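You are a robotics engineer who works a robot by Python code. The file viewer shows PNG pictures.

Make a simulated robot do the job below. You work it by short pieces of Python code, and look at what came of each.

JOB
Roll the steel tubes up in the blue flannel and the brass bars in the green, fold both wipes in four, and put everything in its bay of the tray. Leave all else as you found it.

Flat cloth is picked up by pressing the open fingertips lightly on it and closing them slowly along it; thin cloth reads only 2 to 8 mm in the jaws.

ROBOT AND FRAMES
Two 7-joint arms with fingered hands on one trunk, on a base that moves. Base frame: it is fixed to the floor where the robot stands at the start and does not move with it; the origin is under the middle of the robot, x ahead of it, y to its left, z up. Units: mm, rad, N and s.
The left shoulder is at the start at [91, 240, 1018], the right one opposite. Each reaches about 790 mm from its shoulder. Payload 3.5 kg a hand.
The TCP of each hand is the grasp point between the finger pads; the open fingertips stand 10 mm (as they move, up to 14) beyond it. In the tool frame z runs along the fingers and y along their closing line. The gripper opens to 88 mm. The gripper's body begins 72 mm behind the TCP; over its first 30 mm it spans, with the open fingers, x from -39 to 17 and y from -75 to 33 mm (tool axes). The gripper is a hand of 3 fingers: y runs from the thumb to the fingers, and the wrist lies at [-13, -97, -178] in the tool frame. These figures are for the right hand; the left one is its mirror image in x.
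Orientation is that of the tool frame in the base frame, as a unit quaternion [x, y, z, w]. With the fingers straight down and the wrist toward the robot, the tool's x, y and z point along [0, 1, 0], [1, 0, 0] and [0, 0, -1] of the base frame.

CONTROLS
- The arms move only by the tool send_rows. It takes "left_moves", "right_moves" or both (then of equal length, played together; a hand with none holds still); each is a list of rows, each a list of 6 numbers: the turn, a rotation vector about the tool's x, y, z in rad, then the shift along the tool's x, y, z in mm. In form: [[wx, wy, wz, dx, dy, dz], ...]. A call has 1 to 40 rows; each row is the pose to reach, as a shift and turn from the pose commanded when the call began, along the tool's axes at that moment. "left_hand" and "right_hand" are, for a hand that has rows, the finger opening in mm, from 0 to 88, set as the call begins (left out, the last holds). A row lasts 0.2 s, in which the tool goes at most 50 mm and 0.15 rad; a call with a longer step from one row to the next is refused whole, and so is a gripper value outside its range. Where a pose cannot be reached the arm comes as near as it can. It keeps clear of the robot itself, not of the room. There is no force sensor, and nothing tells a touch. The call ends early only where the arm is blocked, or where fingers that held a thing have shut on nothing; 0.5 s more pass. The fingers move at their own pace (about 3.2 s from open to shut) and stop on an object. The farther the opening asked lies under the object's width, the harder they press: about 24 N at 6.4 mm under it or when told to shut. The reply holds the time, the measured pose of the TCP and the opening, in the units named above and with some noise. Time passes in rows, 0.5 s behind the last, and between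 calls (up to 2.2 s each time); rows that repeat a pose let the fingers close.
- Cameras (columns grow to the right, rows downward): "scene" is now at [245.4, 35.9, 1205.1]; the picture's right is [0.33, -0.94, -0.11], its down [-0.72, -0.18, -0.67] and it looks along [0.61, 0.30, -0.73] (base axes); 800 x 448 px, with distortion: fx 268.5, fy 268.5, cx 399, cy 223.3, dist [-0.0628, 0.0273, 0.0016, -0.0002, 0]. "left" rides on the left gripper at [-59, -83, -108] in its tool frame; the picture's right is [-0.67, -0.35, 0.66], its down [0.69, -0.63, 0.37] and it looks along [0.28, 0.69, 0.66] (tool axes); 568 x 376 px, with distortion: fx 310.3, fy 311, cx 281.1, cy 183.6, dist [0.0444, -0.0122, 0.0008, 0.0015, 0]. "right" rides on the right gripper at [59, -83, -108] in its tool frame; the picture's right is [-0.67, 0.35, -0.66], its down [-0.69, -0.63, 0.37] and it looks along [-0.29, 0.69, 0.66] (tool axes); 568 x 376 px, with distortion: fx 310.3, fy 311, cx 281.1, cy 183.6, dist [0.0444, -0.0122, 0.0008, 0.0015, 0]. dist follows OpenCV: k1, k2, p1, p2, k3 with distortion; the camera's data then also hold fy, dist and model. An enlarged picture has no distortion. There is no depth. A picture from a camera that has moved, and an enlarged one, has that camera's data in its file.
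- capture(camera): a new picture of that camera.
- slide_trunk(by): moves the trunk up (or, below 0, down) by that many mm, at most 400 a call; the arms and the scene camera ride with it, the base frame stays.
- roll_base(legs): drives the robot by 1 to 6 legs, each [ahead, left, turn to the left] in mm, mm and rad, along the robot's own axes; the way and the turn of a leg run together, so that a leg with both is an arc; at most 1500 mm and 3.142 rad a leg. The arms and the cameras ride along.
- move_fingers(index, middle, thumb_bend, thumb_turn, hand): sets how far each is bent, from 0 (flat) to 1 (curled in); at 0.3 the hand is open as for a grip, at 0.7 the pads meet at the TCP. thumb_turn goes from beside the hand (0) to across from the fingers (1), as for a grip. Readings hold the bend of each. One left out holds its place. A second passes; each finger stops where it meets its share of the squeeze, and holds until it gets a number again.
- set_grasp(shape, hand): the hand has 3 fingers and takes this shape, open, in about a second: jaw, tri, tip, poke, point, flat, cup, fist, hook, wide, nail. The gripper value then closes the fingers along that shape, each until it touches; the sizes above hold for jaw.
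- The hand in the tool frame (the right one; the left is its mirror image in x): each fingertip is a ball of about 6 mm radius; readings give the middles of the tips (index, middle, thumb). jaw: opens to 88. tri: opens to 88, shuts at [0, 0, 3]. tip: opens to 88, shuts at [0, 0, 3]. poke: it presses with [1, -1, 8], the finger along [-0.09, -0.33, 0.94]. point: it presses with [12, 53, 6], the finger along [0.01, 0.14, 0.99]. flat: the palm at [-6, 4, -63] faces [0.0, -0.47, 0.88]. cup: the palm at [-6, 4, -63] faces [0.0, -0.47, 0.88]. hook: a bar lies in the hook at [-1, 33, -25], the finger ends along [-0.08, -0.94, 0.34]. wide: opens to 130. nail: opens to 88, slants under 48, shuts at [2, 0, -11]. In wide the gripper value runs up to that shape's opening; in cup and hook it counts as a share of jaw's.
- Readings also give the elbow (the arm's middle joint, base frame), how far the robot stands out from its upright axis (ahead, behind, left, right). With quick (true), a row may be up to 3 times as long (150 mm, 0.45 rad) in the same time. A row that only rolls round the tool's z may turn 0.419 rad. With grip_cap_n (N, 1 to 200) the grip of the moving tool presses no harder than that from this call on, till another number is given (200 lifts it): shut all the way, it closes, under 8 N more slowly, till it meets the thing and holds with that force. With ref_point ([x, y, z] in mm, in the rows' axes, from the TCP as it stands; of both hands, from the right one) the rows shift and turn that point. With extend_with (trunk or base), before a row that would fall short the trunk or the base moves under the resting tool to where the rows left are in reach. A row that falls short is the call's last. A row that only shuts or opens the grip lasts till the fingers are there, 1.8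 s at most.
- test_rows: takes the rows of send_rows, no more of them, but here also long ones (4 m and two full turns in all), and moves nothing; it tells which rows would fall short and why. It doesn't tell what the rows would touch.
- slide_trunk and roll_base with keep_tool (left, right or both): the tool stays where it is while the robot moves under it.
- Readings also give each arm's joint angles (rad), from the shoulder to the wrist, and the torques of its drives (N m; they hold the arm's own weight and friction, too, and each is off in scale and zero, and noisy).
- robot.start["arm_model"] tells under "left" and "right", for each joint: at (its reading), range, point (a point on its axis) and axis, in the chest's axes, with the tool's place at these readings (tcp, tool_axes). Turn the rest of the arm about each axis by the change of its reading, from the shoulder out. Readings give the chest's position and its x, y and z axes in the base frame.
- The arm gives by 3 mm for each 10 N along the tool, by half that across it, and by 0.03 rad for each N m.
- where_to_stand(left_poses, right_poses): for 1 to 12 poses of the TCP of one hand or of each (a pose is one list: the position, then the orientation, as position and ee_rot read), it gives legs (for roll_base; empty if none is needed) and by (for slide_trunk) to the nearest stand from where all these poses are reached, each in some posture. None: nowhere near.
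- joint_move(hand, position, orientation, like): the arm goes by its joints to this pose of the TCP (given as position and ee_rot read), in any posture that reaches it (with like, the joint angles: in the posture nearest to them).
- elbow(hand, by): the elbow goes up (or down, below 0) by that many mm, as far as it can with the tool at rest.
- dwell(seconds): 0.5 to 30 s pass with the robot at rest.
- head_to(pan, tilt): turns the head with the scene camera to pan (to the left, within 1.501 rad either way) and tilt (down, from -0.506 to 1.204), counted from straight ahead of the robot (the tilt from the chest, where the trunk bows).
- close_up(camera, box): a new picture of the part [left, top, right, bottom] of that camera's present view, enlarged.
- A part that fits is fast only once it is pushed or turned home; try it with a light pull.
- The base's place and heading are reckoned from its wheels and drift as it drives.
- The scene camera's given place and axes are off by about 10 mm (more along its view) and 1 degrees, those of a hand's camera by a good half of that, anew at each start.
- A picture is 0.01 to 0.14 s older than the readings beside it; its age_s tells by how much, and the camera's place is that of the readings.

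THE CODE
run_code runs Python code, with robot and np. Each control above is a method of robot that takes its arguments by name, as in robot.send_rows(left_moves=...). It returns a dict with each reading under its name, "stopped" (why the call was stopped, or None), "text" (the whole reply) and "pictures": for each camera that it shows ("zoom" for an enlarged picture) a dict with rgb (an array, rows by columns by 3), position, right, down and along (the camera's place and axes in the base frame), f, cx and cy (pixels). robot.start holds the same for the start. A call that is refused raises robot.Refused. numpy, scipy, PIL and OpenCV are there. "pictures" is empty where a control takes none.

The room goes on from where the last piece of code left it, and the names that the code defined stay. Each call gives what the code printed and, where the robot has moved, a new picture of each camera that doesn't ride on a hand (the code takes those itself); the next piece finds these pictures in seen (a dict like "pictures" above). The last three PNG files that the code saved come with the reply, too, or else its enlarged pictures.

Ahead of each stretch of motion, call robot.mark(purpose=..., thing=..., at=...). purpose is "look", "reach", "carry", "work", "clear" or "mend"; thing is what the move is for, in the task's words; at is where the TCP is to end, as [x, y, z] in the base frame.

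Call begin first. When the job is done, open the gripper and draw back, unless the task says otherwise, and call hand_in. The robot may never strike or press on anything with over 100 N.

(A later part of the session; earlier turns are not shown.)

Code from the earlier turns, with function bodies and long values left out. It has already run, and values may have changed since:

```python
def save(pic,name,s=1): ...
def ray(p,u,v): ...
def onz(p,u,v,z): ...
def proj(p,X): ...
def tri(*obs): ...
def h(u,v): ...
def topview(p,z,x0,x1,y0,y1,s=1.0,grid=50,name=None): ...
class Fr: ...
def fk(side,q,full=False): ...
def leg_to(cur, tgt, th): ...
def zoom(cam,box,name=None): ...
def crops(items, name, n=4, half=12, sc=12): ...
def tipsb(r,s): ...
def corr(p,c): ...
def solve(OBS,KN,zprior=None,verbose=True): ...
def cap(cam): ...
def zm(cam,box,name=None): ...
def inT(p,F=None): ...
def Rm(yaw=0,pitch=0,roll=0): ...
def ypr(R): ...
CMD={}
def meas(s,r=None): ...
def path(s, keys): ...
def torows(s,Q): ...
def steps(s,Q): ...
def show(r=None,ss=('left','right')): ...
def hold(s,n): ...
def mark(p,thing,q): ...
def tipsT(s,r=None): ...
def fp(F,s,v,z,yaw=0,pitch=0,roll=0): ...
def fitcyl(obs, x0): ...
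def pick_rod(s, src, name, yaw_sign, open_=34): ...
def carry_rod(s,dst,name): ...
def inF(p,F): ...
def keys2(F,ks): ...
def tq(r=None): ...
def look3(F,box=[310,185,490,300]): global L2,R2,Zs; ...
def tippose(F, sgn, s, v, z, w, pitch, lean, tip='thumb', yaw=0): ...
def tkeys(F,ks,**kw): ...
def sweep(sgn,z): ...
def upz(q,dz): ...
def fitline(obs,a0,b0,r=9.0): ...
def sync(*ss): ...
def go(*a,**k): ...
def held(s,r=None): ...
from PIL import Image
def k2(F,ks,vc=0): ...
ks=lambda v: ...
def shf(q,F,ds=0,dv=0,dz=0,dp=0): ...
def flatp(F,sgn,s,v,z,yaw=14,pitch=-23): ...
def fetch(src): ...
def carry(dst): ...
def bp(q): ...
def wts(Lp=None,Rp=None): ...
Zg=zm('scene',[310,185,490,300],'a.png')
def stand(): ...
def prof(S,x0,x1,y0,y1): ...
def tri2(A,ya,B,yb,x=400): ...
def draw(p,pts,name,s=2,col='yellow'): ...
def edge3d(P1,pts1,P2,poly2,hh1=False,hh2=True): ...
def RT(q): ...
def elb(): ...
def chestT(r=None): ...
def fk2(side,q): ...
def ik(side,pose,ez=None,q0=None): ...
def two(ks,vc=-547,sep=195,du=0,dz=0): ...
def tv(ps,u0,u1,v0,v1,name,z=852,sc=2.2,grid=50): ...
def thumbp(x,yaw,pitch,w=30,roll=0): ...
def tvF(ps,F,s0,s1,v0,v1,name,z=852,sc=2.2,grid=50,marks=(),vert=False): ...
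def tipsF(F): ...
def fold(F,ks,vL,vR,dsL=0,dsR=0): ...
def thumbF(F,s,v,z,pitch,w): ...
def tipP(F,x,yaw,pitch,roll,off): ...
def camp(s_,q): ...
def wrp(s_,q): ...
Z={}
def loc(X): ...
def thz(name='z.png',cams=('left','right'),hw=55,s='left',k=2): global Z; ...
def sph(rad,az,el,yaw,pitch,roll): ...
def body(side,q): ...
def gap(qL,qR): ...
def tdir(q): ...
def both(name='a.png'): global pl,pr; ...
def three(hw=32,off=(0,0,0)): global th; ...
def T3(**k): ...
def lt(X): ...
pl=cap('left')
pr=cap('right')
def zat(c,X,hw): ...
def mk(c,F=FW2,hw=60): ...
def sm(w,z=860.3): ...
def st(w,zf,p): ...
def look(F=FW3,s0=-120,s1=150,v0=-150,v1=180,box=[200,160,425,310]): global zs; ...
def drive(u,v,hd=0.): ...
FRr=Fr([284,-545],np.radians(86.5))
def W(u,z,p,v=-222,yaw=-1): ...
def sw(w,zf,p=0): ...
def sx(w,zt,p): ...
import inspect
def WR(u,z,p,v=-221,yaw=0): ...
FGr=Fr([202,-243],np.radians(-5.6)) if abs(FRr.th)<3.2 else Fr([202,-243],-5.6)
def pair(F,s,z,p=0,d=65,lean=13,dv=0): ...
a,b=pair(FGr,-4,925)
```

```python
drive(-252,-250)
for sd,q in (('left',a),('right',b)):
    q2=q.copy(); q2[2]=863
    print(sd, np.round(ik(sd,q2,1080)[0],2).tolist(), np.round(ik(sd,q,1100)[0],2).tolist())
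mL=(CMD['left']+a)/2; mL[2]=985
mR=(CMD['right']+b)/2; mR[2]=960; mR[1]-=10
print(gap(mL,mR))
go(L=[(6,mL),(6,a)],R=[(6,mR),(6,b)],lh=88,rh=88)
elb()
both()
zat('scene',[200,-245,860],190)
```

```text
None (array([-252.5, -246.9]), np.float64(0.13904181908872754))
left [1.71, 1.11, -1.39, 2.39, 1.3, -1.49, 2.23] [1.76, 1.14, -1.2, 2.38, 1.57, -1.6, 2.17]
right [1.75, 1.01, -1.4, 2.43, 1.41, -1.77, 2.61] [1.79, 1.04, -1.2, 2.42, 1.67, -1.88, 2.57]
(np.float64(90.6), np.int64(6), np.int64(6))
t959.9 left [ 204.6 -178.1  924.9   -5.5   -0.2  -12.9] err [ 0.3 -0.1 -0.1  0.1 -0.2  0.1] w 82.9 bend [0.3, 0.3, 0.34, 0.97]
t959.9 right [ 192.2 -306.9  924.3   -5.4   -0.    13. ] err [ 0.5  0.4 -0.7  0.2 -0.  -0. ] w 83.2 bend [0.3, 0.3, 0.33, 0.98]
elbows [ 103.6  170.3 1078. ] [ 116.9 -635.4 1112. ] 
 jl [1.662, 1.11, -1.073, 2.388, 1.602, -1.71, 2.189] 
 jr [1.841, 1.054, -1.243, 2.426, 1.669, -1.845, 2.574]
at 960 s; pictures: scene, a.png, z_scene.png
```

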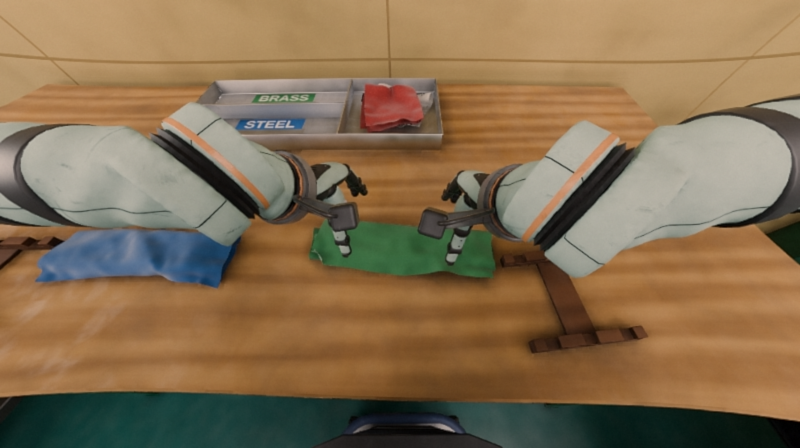

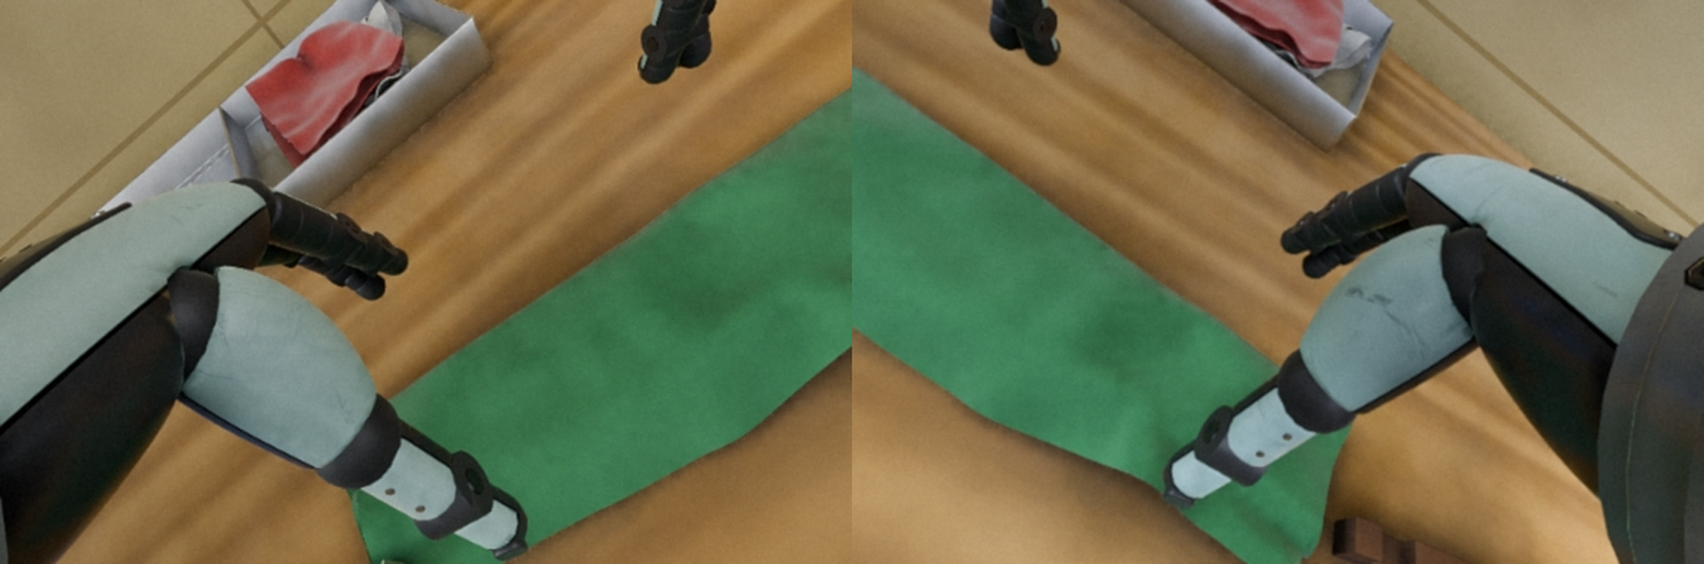

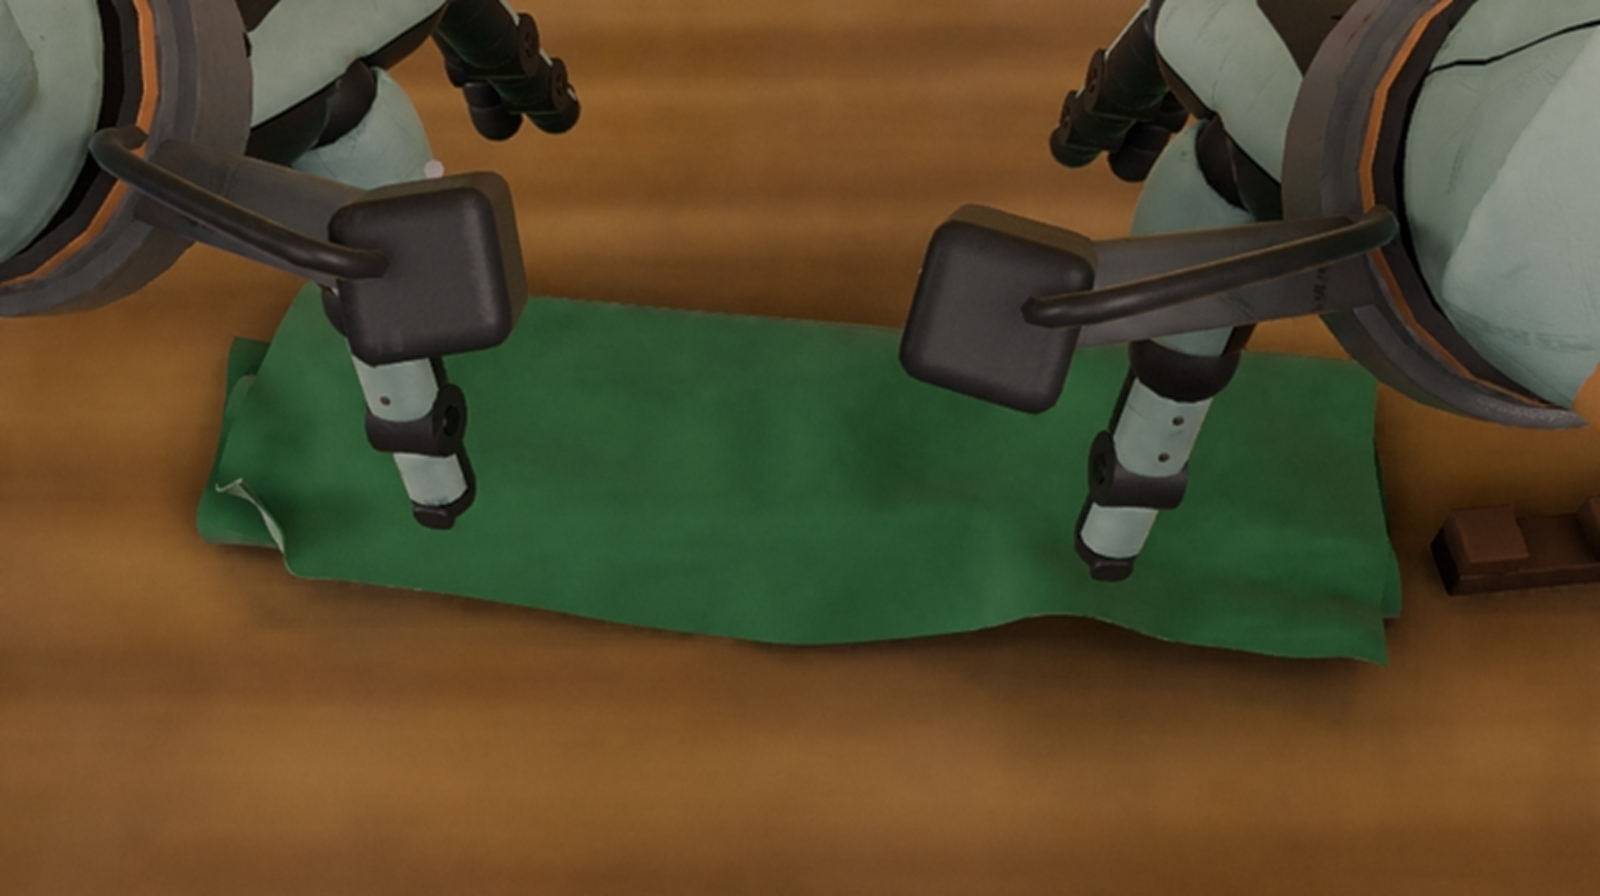

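```python
PS=inT(Z['scene'])
print(tipsF(FGr))
tvF([pl,pr],FGr,-70,70,-150,150,'g2.png',z=862,sc=3.0,grid=10) if False else None
cl=cap('left'); cr_=cap('right')
tvF([cl],FGr,-70,70,-150,150,'h1.png',z=862,sc=3.5,grid=20)
tvF([cr_],FGr,-70,70,-150,150,'h2.png',z=862,sc=3.5,grid=20)
tvF([Z['scene']],FGr,-70,70,-150,150,'h3.png',z=862,sc=3.5,grid=20)
ims=[np.array(Image.open(f'h{i}.png').convert('RGB')) for i in (1,2,3)]
Image.fromarray(np.vstack(ims)).save('g2.png')
import os
for i in (1,2,3): os.remove(f'h{i}.png')
```

```text
[array([ 45.1,  59.8, 924.1]), array([ 46.6,  73.5, 920.1]), array([-53.8,  64.6, 924. ]), array([ 45.4, -59.1, 922.8]), array([ 46. , -72.1, 919.5]), array([-53.9, -64.6, 922.8])]
at 960 s; pictures: g2.png
```

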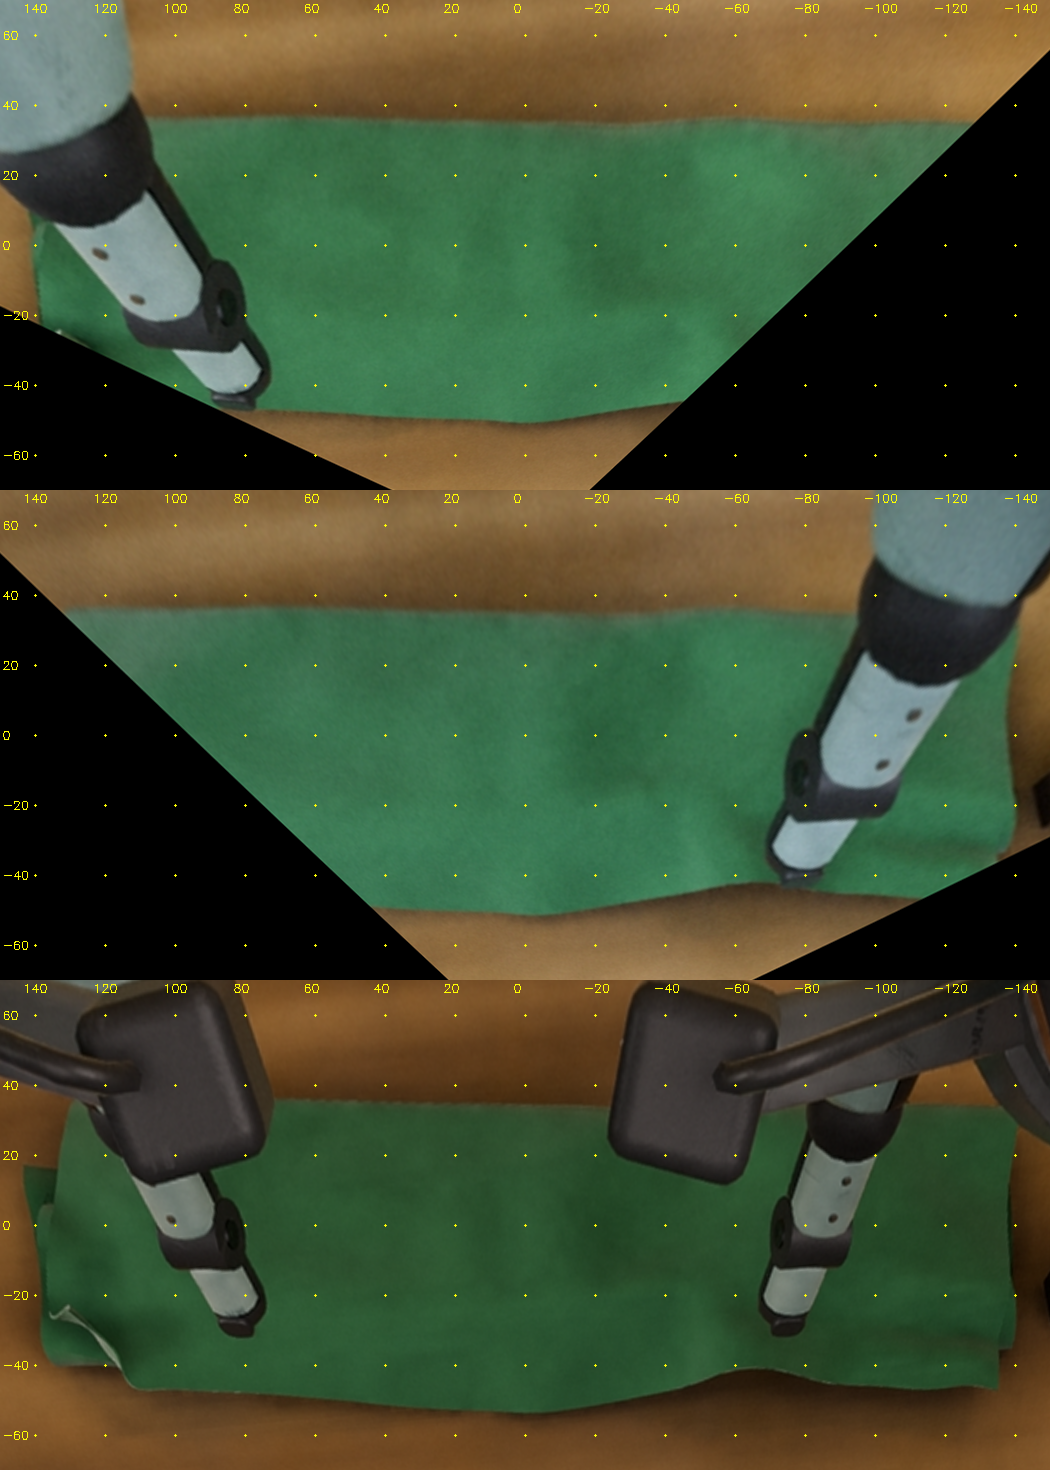

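```python
a,b=pair(FGr,-3,863.5)
mark('reach','green roll',a)
go(L=[(2,upz(a,22)),(2,a)],R=[(2,upz(b,22)),(2,b)])
print(np.round(tipsF(FGr),1).tolist())
go(L=[(8,upz(a,0.5))],R=[(8,upz(b,0.5))],lh=20,rh=20,grip_cap_n=16)
print(np.round(tipsF(FGr),1).tolist())
both()
zat('scene',[200,-245,860],190)
```

```text
t961.2 left [ 205.7 -177.8  862.9   -5.5   -0.1  -12.9] err [ 0.3  0.3 -0.6  0.1 -0.1  0.1] w 82.9 bend [0.3, 0.3, 0.34, 0.97]
t961.2 right [ 193.2 -306.7  862.6   -5.4   -0.    13. ] err [ 0.5  0.7 -0.9  0.2 -0.  -0. ] w 83.2 bend [0.3, 0.3, 0.33, 0.98]
[[46.1, 60.2, 862.0], [47.6, 73.9, 857.9], [-52.8, 65.1, 862.2], [46.4, -58.9, 861.1], [46.9, -71.8, 857.8], [-52.9, -64.3, 861.1]]
t963.9 left [ 205.3 -177.7  864.1   -5.7   -0.1  -12.9] err [-0.1  0.3  0.1 -0.1 -0.1  0.1] w 42.9 bend [0.5, 0.5, 0.52, 1.0]
t963.9 right [ 192.8 -306.7  863.7   -5.3   -0.1   13. ] err [ 0.1  0.7 -0.3  0.3 -0.1 -0. ] w 43.7 bend [0.5, 0.49, 0.52, 1.0]
[[24.6, 59.4, 862.7], [25.1, 74.5, 858.7], [-32.8, 64.6, 862.5], [25.1, -59.9, 862.2], [26.5, -72.4, 858.3], [-34.0, -63.3, 861.1]]
at 967 s; pictures: scene, a.png, z_scene.png
```

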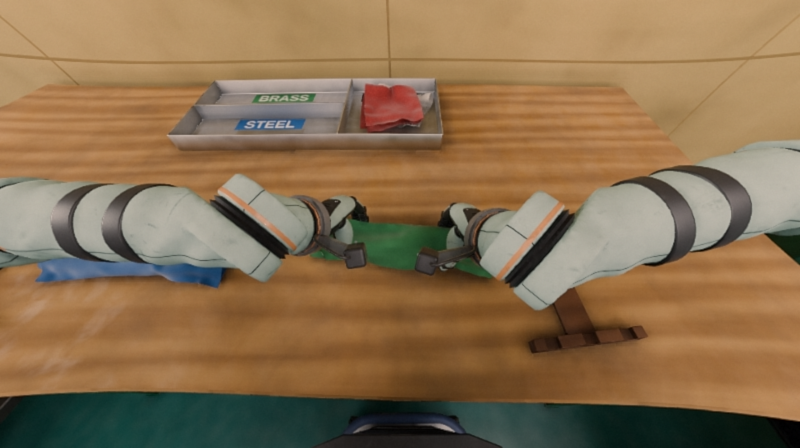

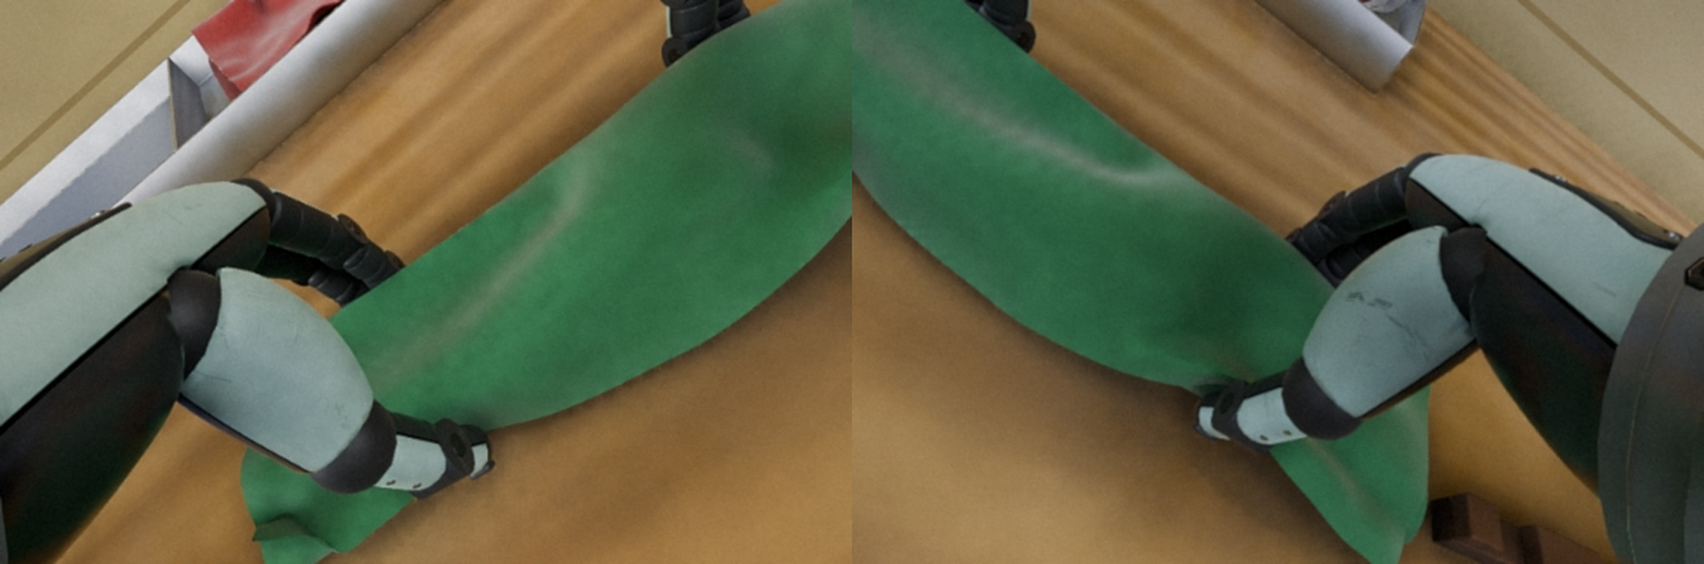

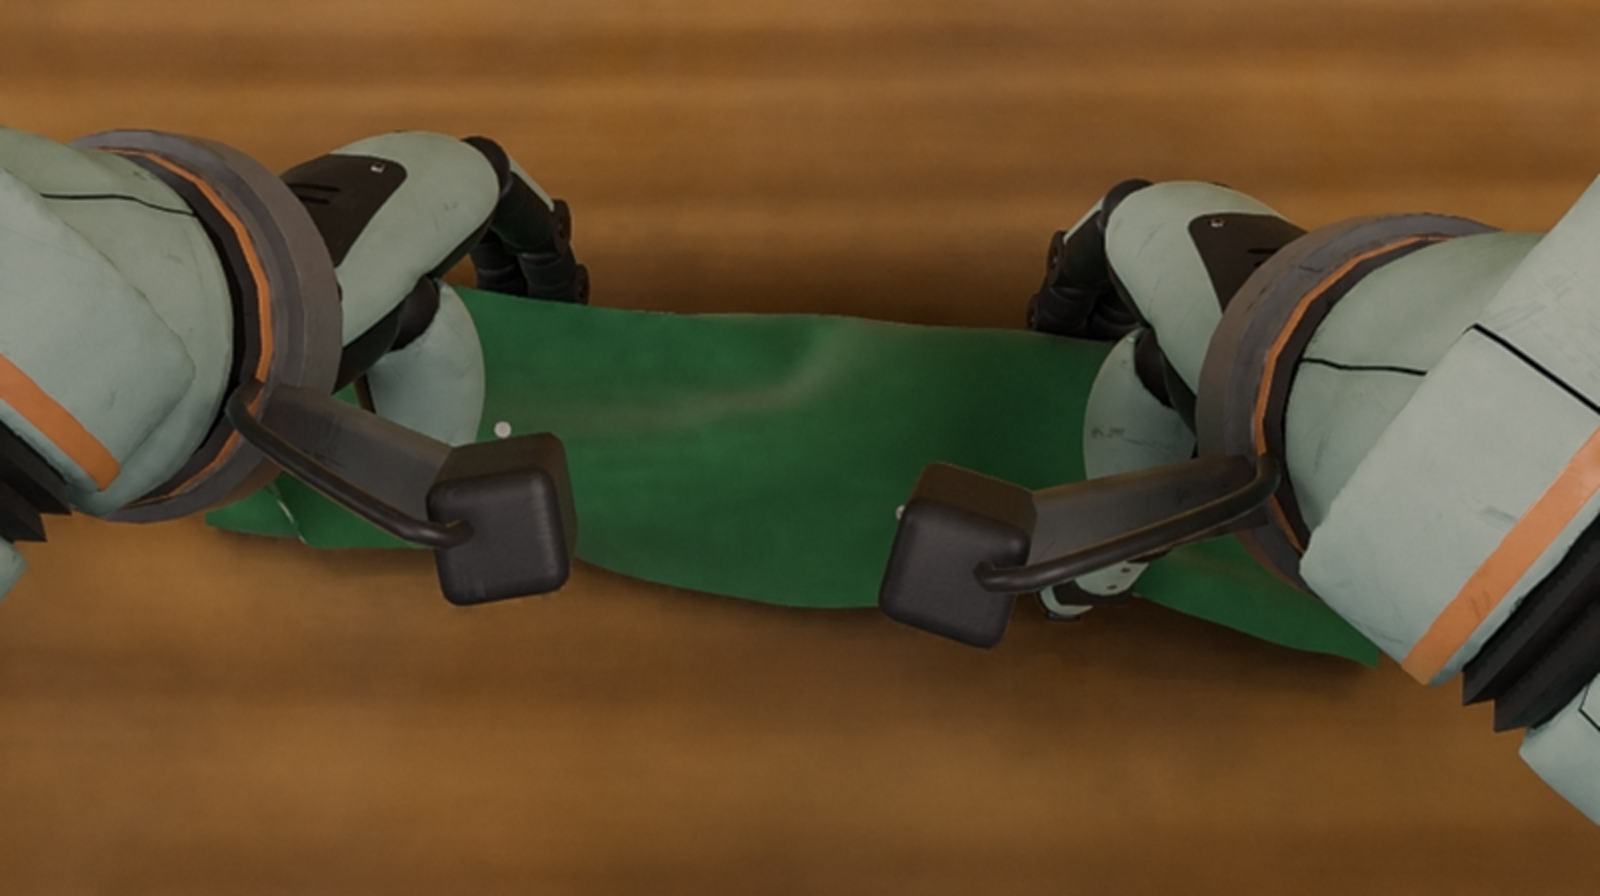

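```python
r=robot.capture(camera='left')
print([k for k in r.keys()])
print(r['text'][:1500])
```

```text
['stopped', 'text', 'taken', 'pictures']
taken
at 970 s; pictures: none, as the robot has not moved
```

```python
mark('carry','green roll',upz(a,15))
go(L=[(3,upz(a,-1.5))],R=[(3,upz(b,-1.5))],grip_cap_n=18)
print(np.round(tipsF(FGr),1).tolist())
both()
```

```text
t971.8 left [ 205.  -177.8  866.4   -5.6   -0.4  -12.9] err [-0.3  0.3  4.4 -0.  -0.4  0.1] w 29.2 bend [0.57, 0.56, 0.57, 1.0]
t971.8 right [ 192.6 -306.8  867.5   -5.3   -0.3   13. ] err [-0.   0.6  5.5  0.3 -0.3  0. ] w 28.1 bend [0.58, 0.56, 0.56, 1.0]
[[17.9, 59.6, 865.1], [18.9, 74.1, 861.6], [-24.8, 63.9, 863.9], [16.4, -58.8, 865.1], [18.9, -72.9, 863.0], [-24.4, -63.9, 865.8]]
at 973 s; pictures: scene, a.png
```

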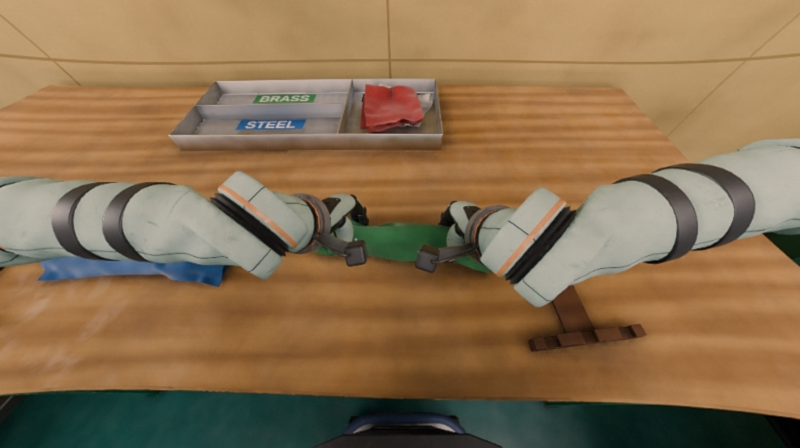

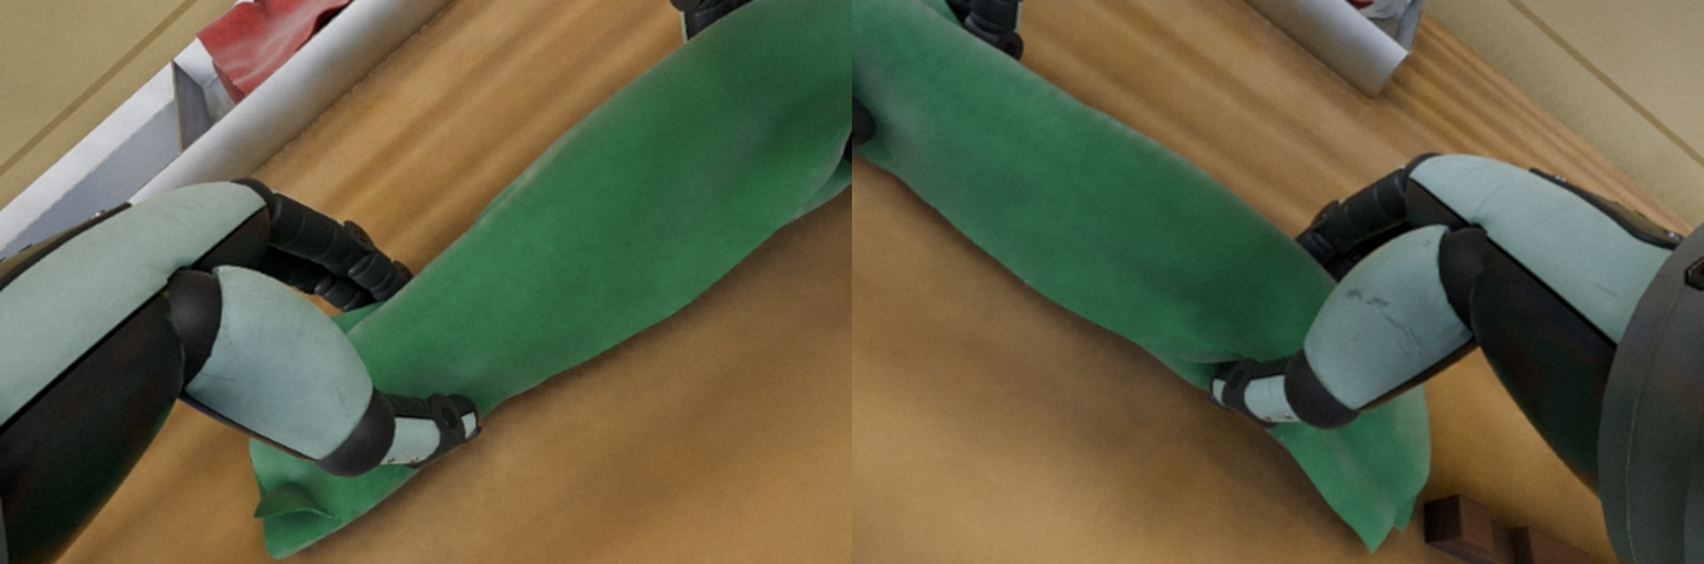

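```python
go(L=[(5,upz(a,16))],R=[(5,upz(b,16))],grip_cap_n=20)
print(np.round(tipsF(FGr),1).tolist())
both()
zat('scene',[200,-245,865],170)
```

```text
t978.2 left [ 205.5 -177.5  879.9   -5.5   -0.2  -12.9] err [ 0.1  0.5  0.4  0.1 -0.2  0.1] w 15.5 bend [0.62, 0.62, 0.63, 1.0]
t978.2 right [ 192.8 -306.7  879.3   -5.4   -0.    13. ] err [ 0.1  0.7 -0.2  0.2 -0.  -0. ] w 18.5 bend [0.63, 0.62, 0.62, 1.0]
[[10.6, 59.4, 877.6], [11.8, 73.5, 873.7], [-18.0, 64.4, 876.7], [11.2, -58.7, 877.0], [10.9, -72.6, 874.5], [-17.6, -63.8, 877.5]]
at 979 s; pictures: scene, a.png, z_scene.png
```

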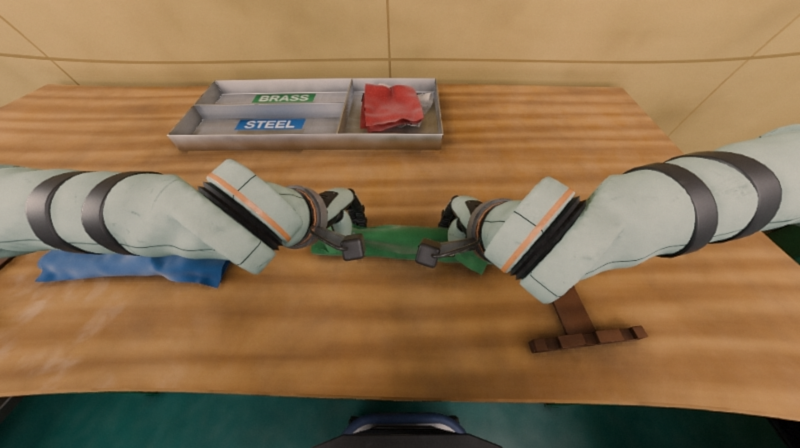

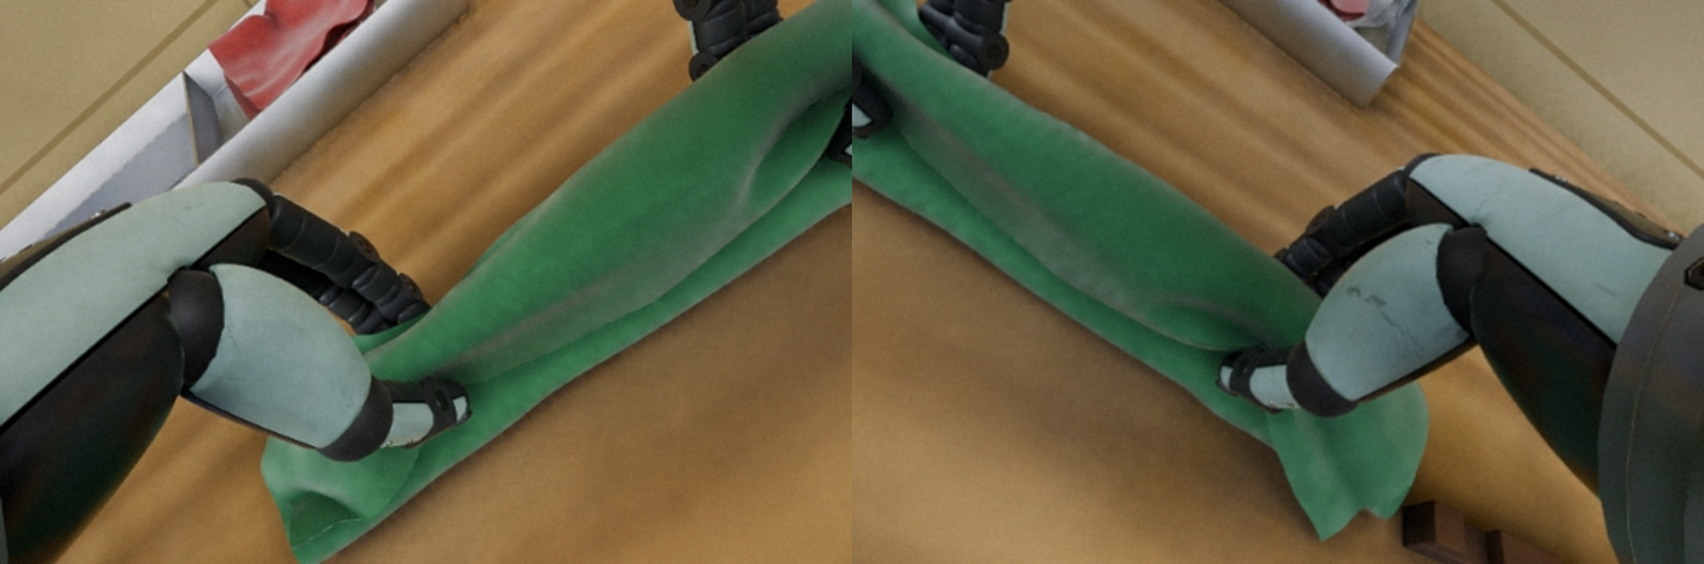

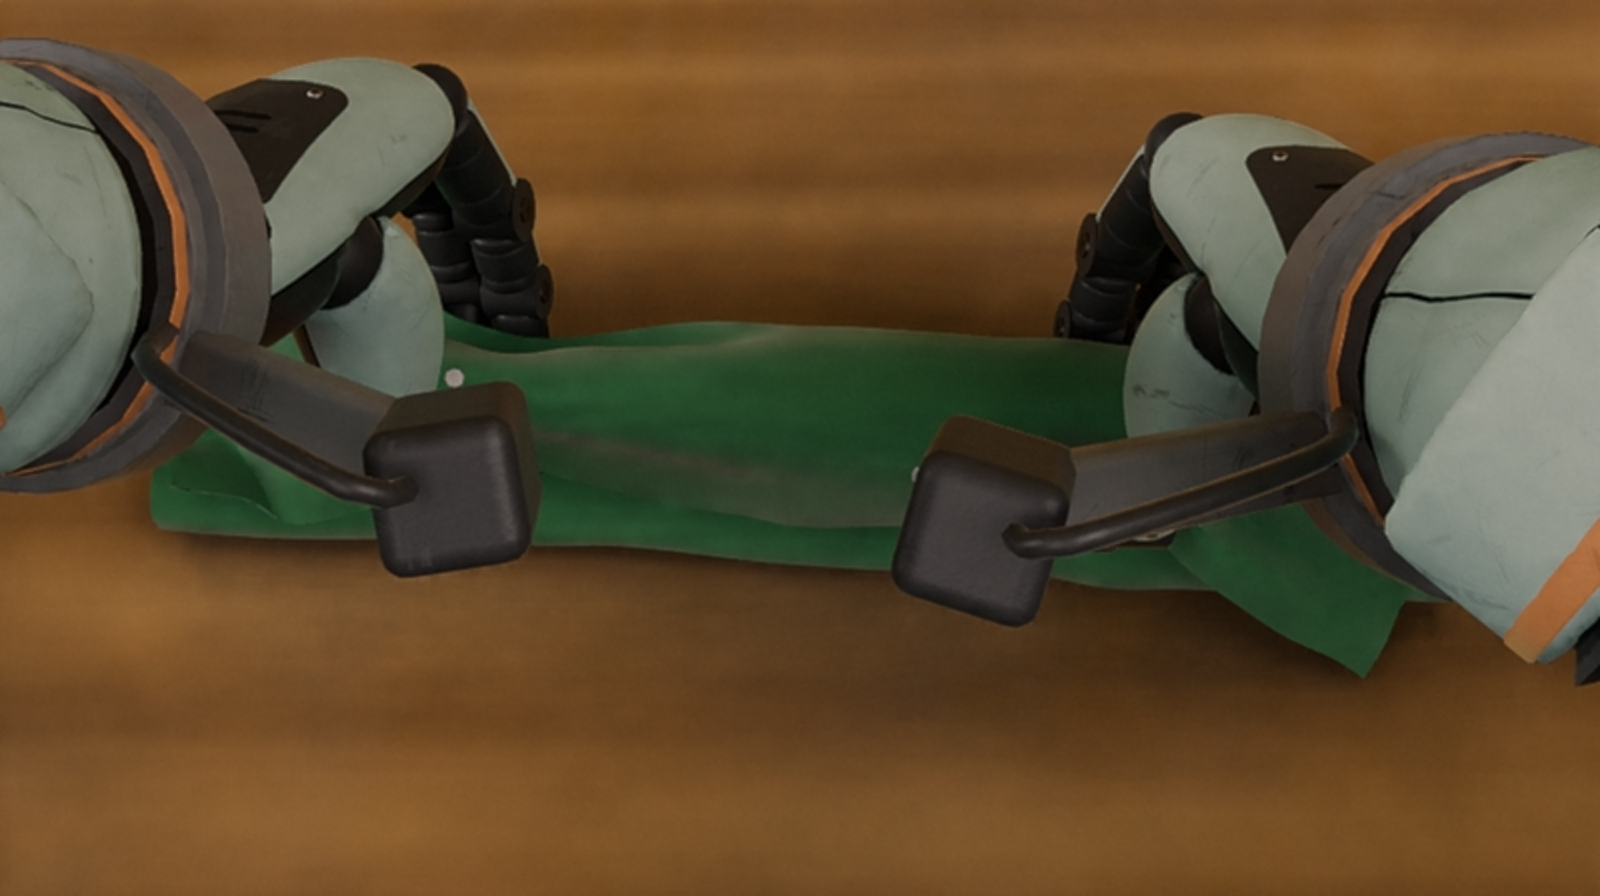

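```python
a2,b2=pair(FGr,-3,892,-1,70,5)
mark('mend','green roll',a2)
go(L=[(4,upz(a,13)),(6,a2)],R=[(4,upz(b,13)),(6,b2)],lh=88,rh=88)
both()
zat('scene',[200,-245,865],170)
for k in ('B','Zg','Sg','Sg2','S2','S3'):
    x=globals()[k]; print(k,type(x), list(x.keys()) if isinstance(x,dict) else (x if np.size(x)<30 else ''))
```

```text
t982.4 left [ 206.1 -172.7  891.9   -5.6   -1.    -5.2] err [ 0.2  0.3 -0.1 -0.   0.  -0.2] w 87.7 bend [0.3, 0.3, 0.3, 0.97]
t982.4 right [ 192.  -311.7  891.1   -5.6   -1.1    5.2] err [-0.2  0.7 -0.9  0.  -0.1  0.2] w 85.5 bend [0.31, 0.3, 0.33, 0.97]
B <class 'dict'> ['position', 'right', 'down', 'along', 'f', 'cx', 'cy', 'fy', 'dist', 'model', 'age_s', 'rgb']
Zg <class 'dict'> ['position', 'right', 'down', 'along', 'f', 'cx', 'cy', 'age_s', 'rgb']
Sg <class 'dict'> ['position', 'right', 'down', 'along', 'f', 'cx', 'cy', 'fy', 'dist', 'model', 'age_s', 'rgb']
Sg2 <class 'dict'> ['position', 'right', 'down', 'along', 'f', 'cx', 'cy', 'fy', 'dist', 'model', 'age_s', 'rgb']
S2 <class 'dict'> ['position', 'right', 'down', 'along', 'f', 'cx', 'cy', 'fy', 'dist', 'model', 'age_s', 'rgb']
S3 <class 'dict'> ['position', 'right', 'down', 'along', 'f', 'cx', 'cy', 'fy', 'dist', 'model', 'age_s', 'rgb']
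at 984 s; pictures: scene, a.png, z_scene.png
```

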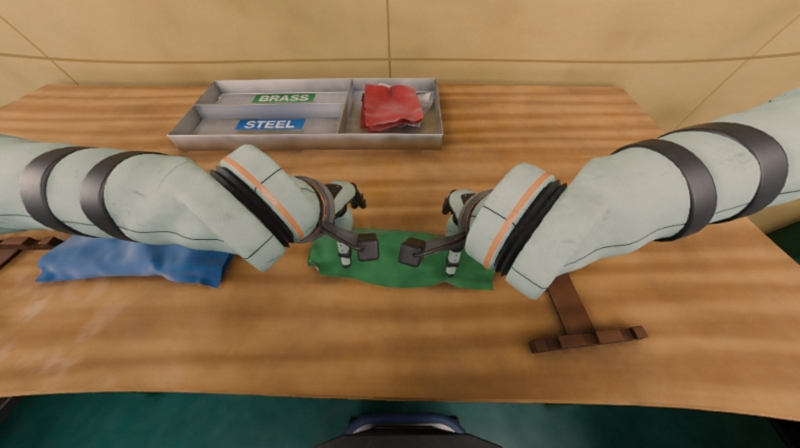

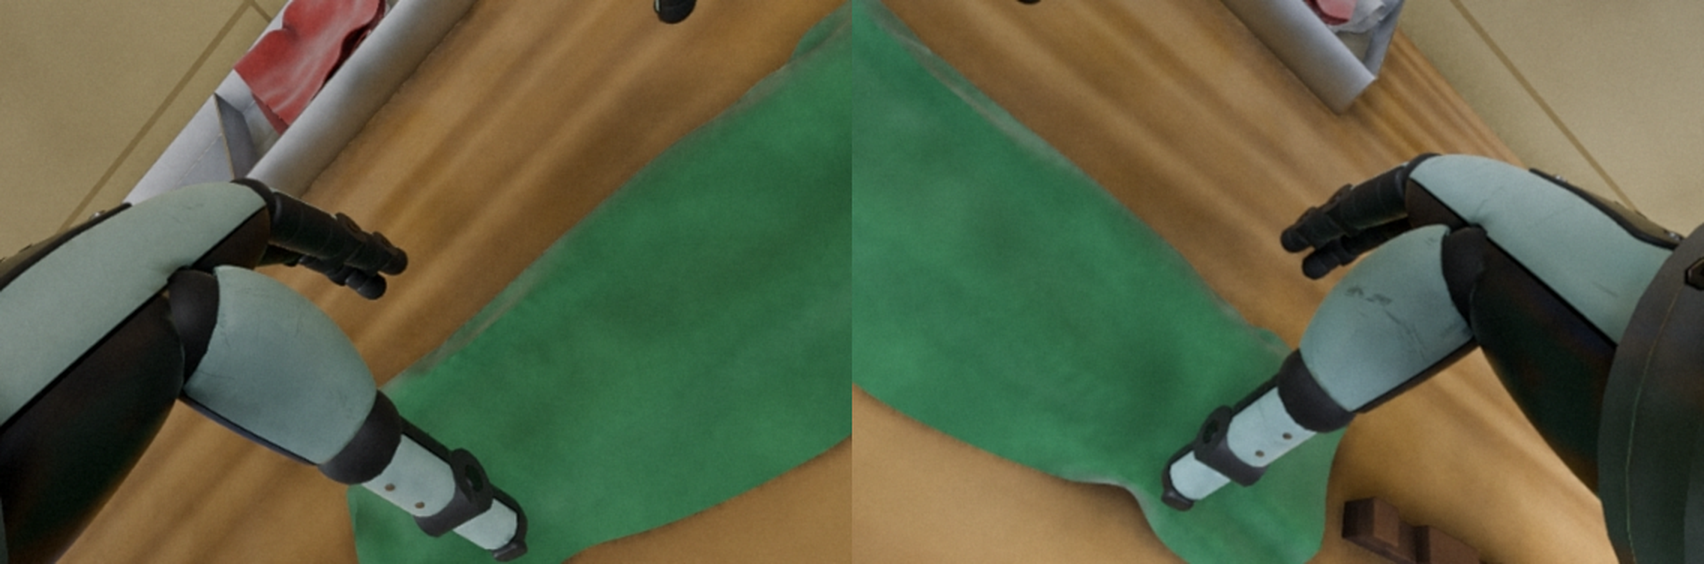

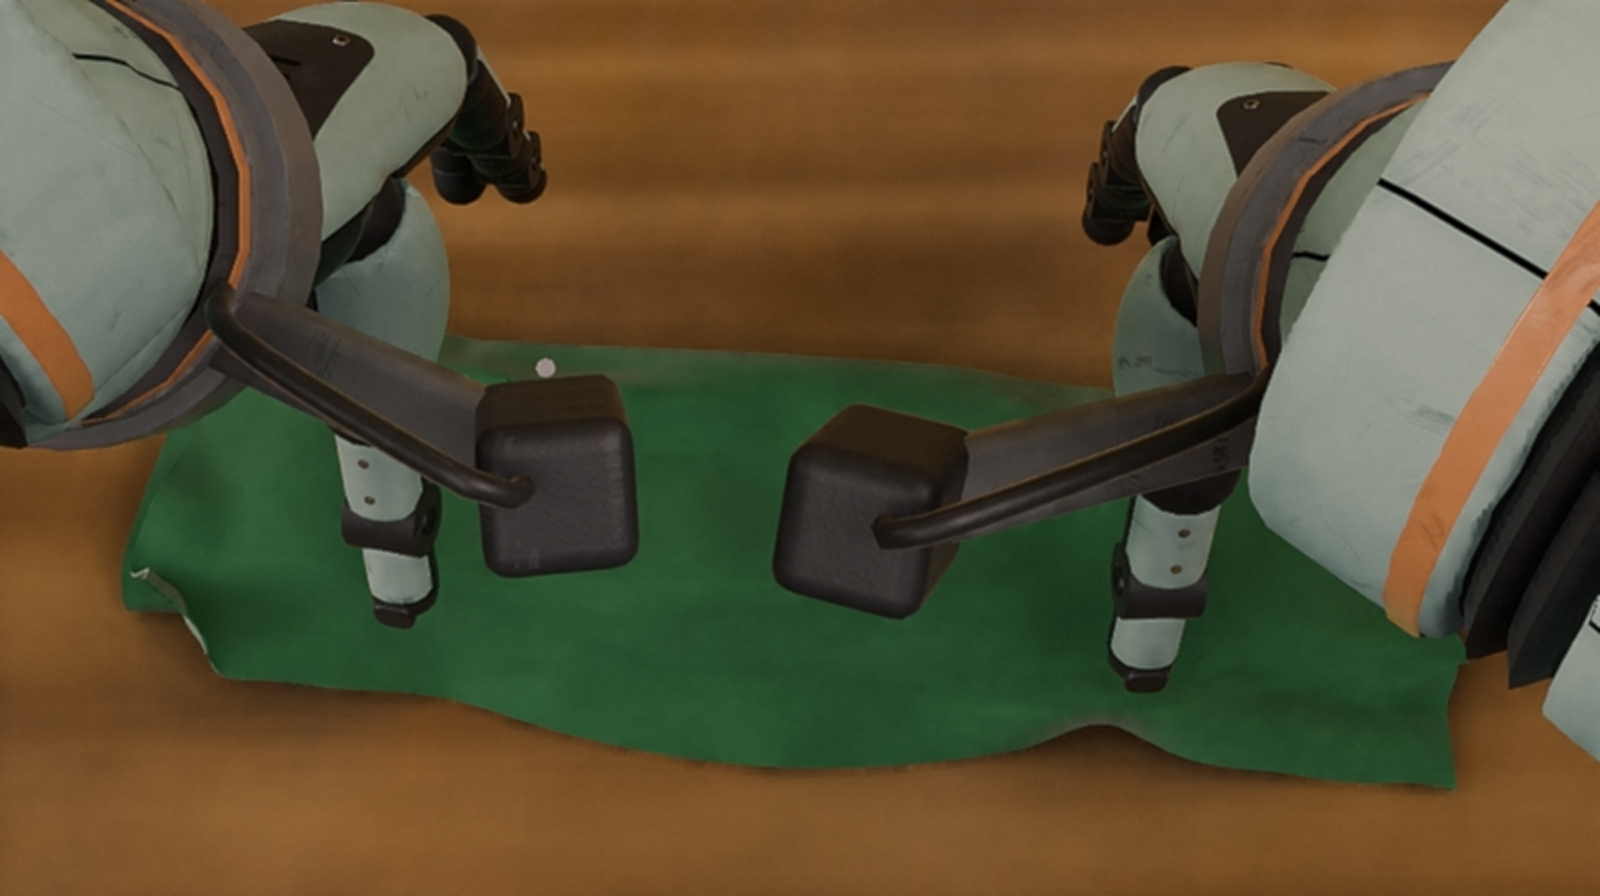

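```python
def tops(F,s0=-85,s1=60,z=862):
    ps=[cap('left'),cap('right'),Z['scene']]; ims=[]
    for i,p in enumerate(ps):
        tvF([p],F,s0,s1,-155,155,'h.png',z=z,sc=3.0,grid=20)
        ims.append(np.array(Image.open('h.png').convert('RGB')))
    os.remove('h.png'); Image.fromarray(np.vstack(ims)).save('g2.png')
tops(FGr)
Image.fromarray(Zg['rgb']).resize((1200,672)).save('g1.png')
print(np.round(Zg['position']),Zg['f'],np.round(Zg['along'],2))
```

```text
[ 413.  -18. 1378.] 1035.6 [ 0.6  0.2 -0.8]
at 984 s; pictures: g2.png, g1.png
```

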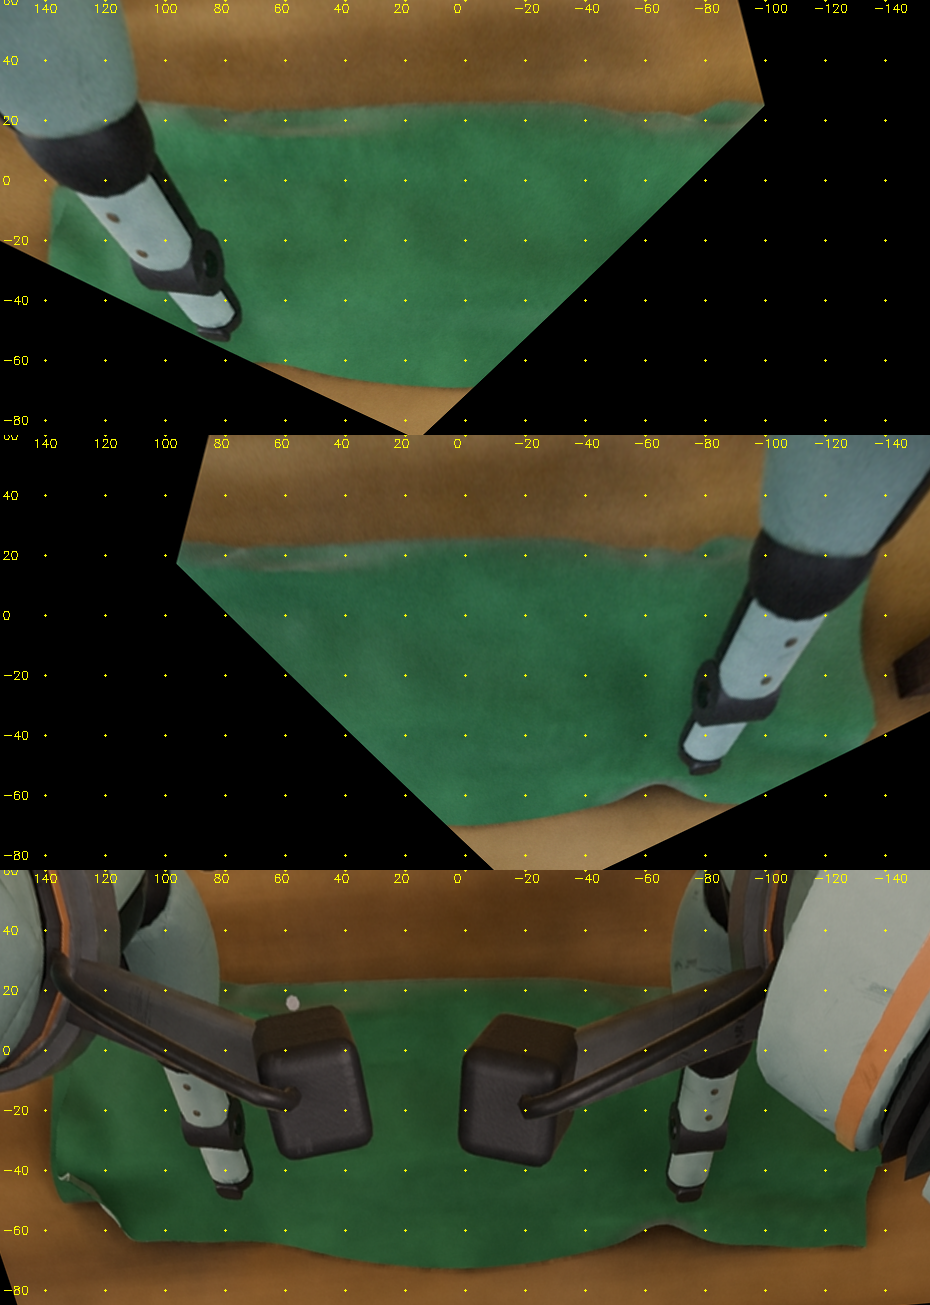

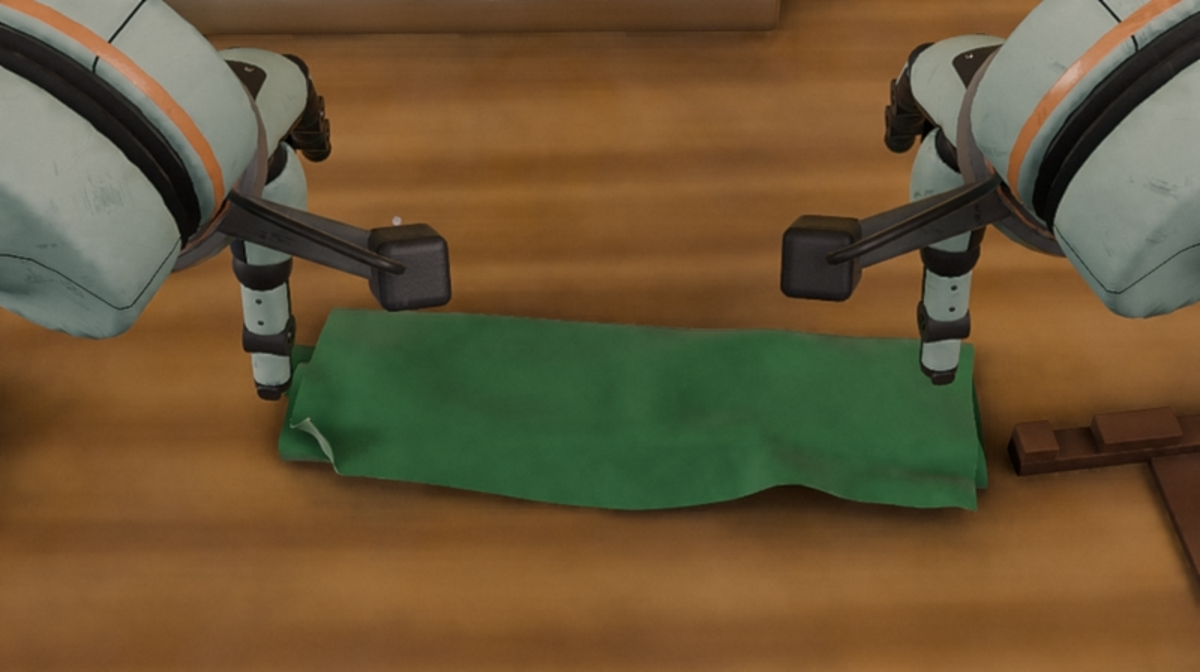

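```python
a3,b3=pair(FGr,-17,858.8,-0.8,69,5)
a4,b4=pair(FGr,-7,858.8,-0.8,69,5)
mark('mend','green roll',a4)
go(L=[(2,shf(a3,FGr,0,0,26)),(3,a3)],R=[(2,shf(b3,FGr,0,0,26)),(3,b3)])
print(np.round(tipsF(FGr),1).tolist())
go(L=[(7,a4),(4,a4)],R=[(7,b4),(4,b4)],lh=12,rh=12,grip_cap_n=18)
print(np.round(tipsF(FGr),1).tolist())
both()
```

```text
t985.7 left [ 191.9 -172.5  859.6   -5.6   -1.2   -5.1] err [ 0.1  0.2  0.8 -0.  -0.4 -0.1] w 87.7 bend [0.3, 0.3, 0.3, 0.97]
t985.7 right [ 178.1 -309.6  859.3   -5.7   -1.3    5.2] err [-0.2  0.4  0.5 -0.1 -0.5  0.2] w 85.1 bend [0.31, 0.3, 0.33, 0.97]
[[32.5, 64.0, 859.0], [33.1, 78.9, 856.5], [-66.8, 68.6, 858.1], [33.2, -61.8, 858.9], [32.2, -77.3, 856.5], [-66.9, -68.4, 857.3]]
t989.7 left [ 201.3 -173.6  859.7   -5.7   -1.    -5.1] err [-0.5  0.1  0.9 -0.1 -0.2 -0.1] w 17.8 bend [0.65, 0.66, 0.6, 1.0]
t989.7 right [ 189.2 -310.8  860.2   -5.7   -1.     5.4] err [ 0.9  0.2  1.4 -0.1 -0.2  0.4] w 11.5 bend [0.65, 0.7, 0.55, 1.0]
[[4.5, 64.7, 857.2], [4.3, 77.6, 857.0], [-25.5, 68.3, 857.4], [0.4, -63.0, 855.3], [-0.2, -77.2, 856.9], [-29.3, -67.4, 857.2]]
at 991 s; pictures: scene, a.png
```

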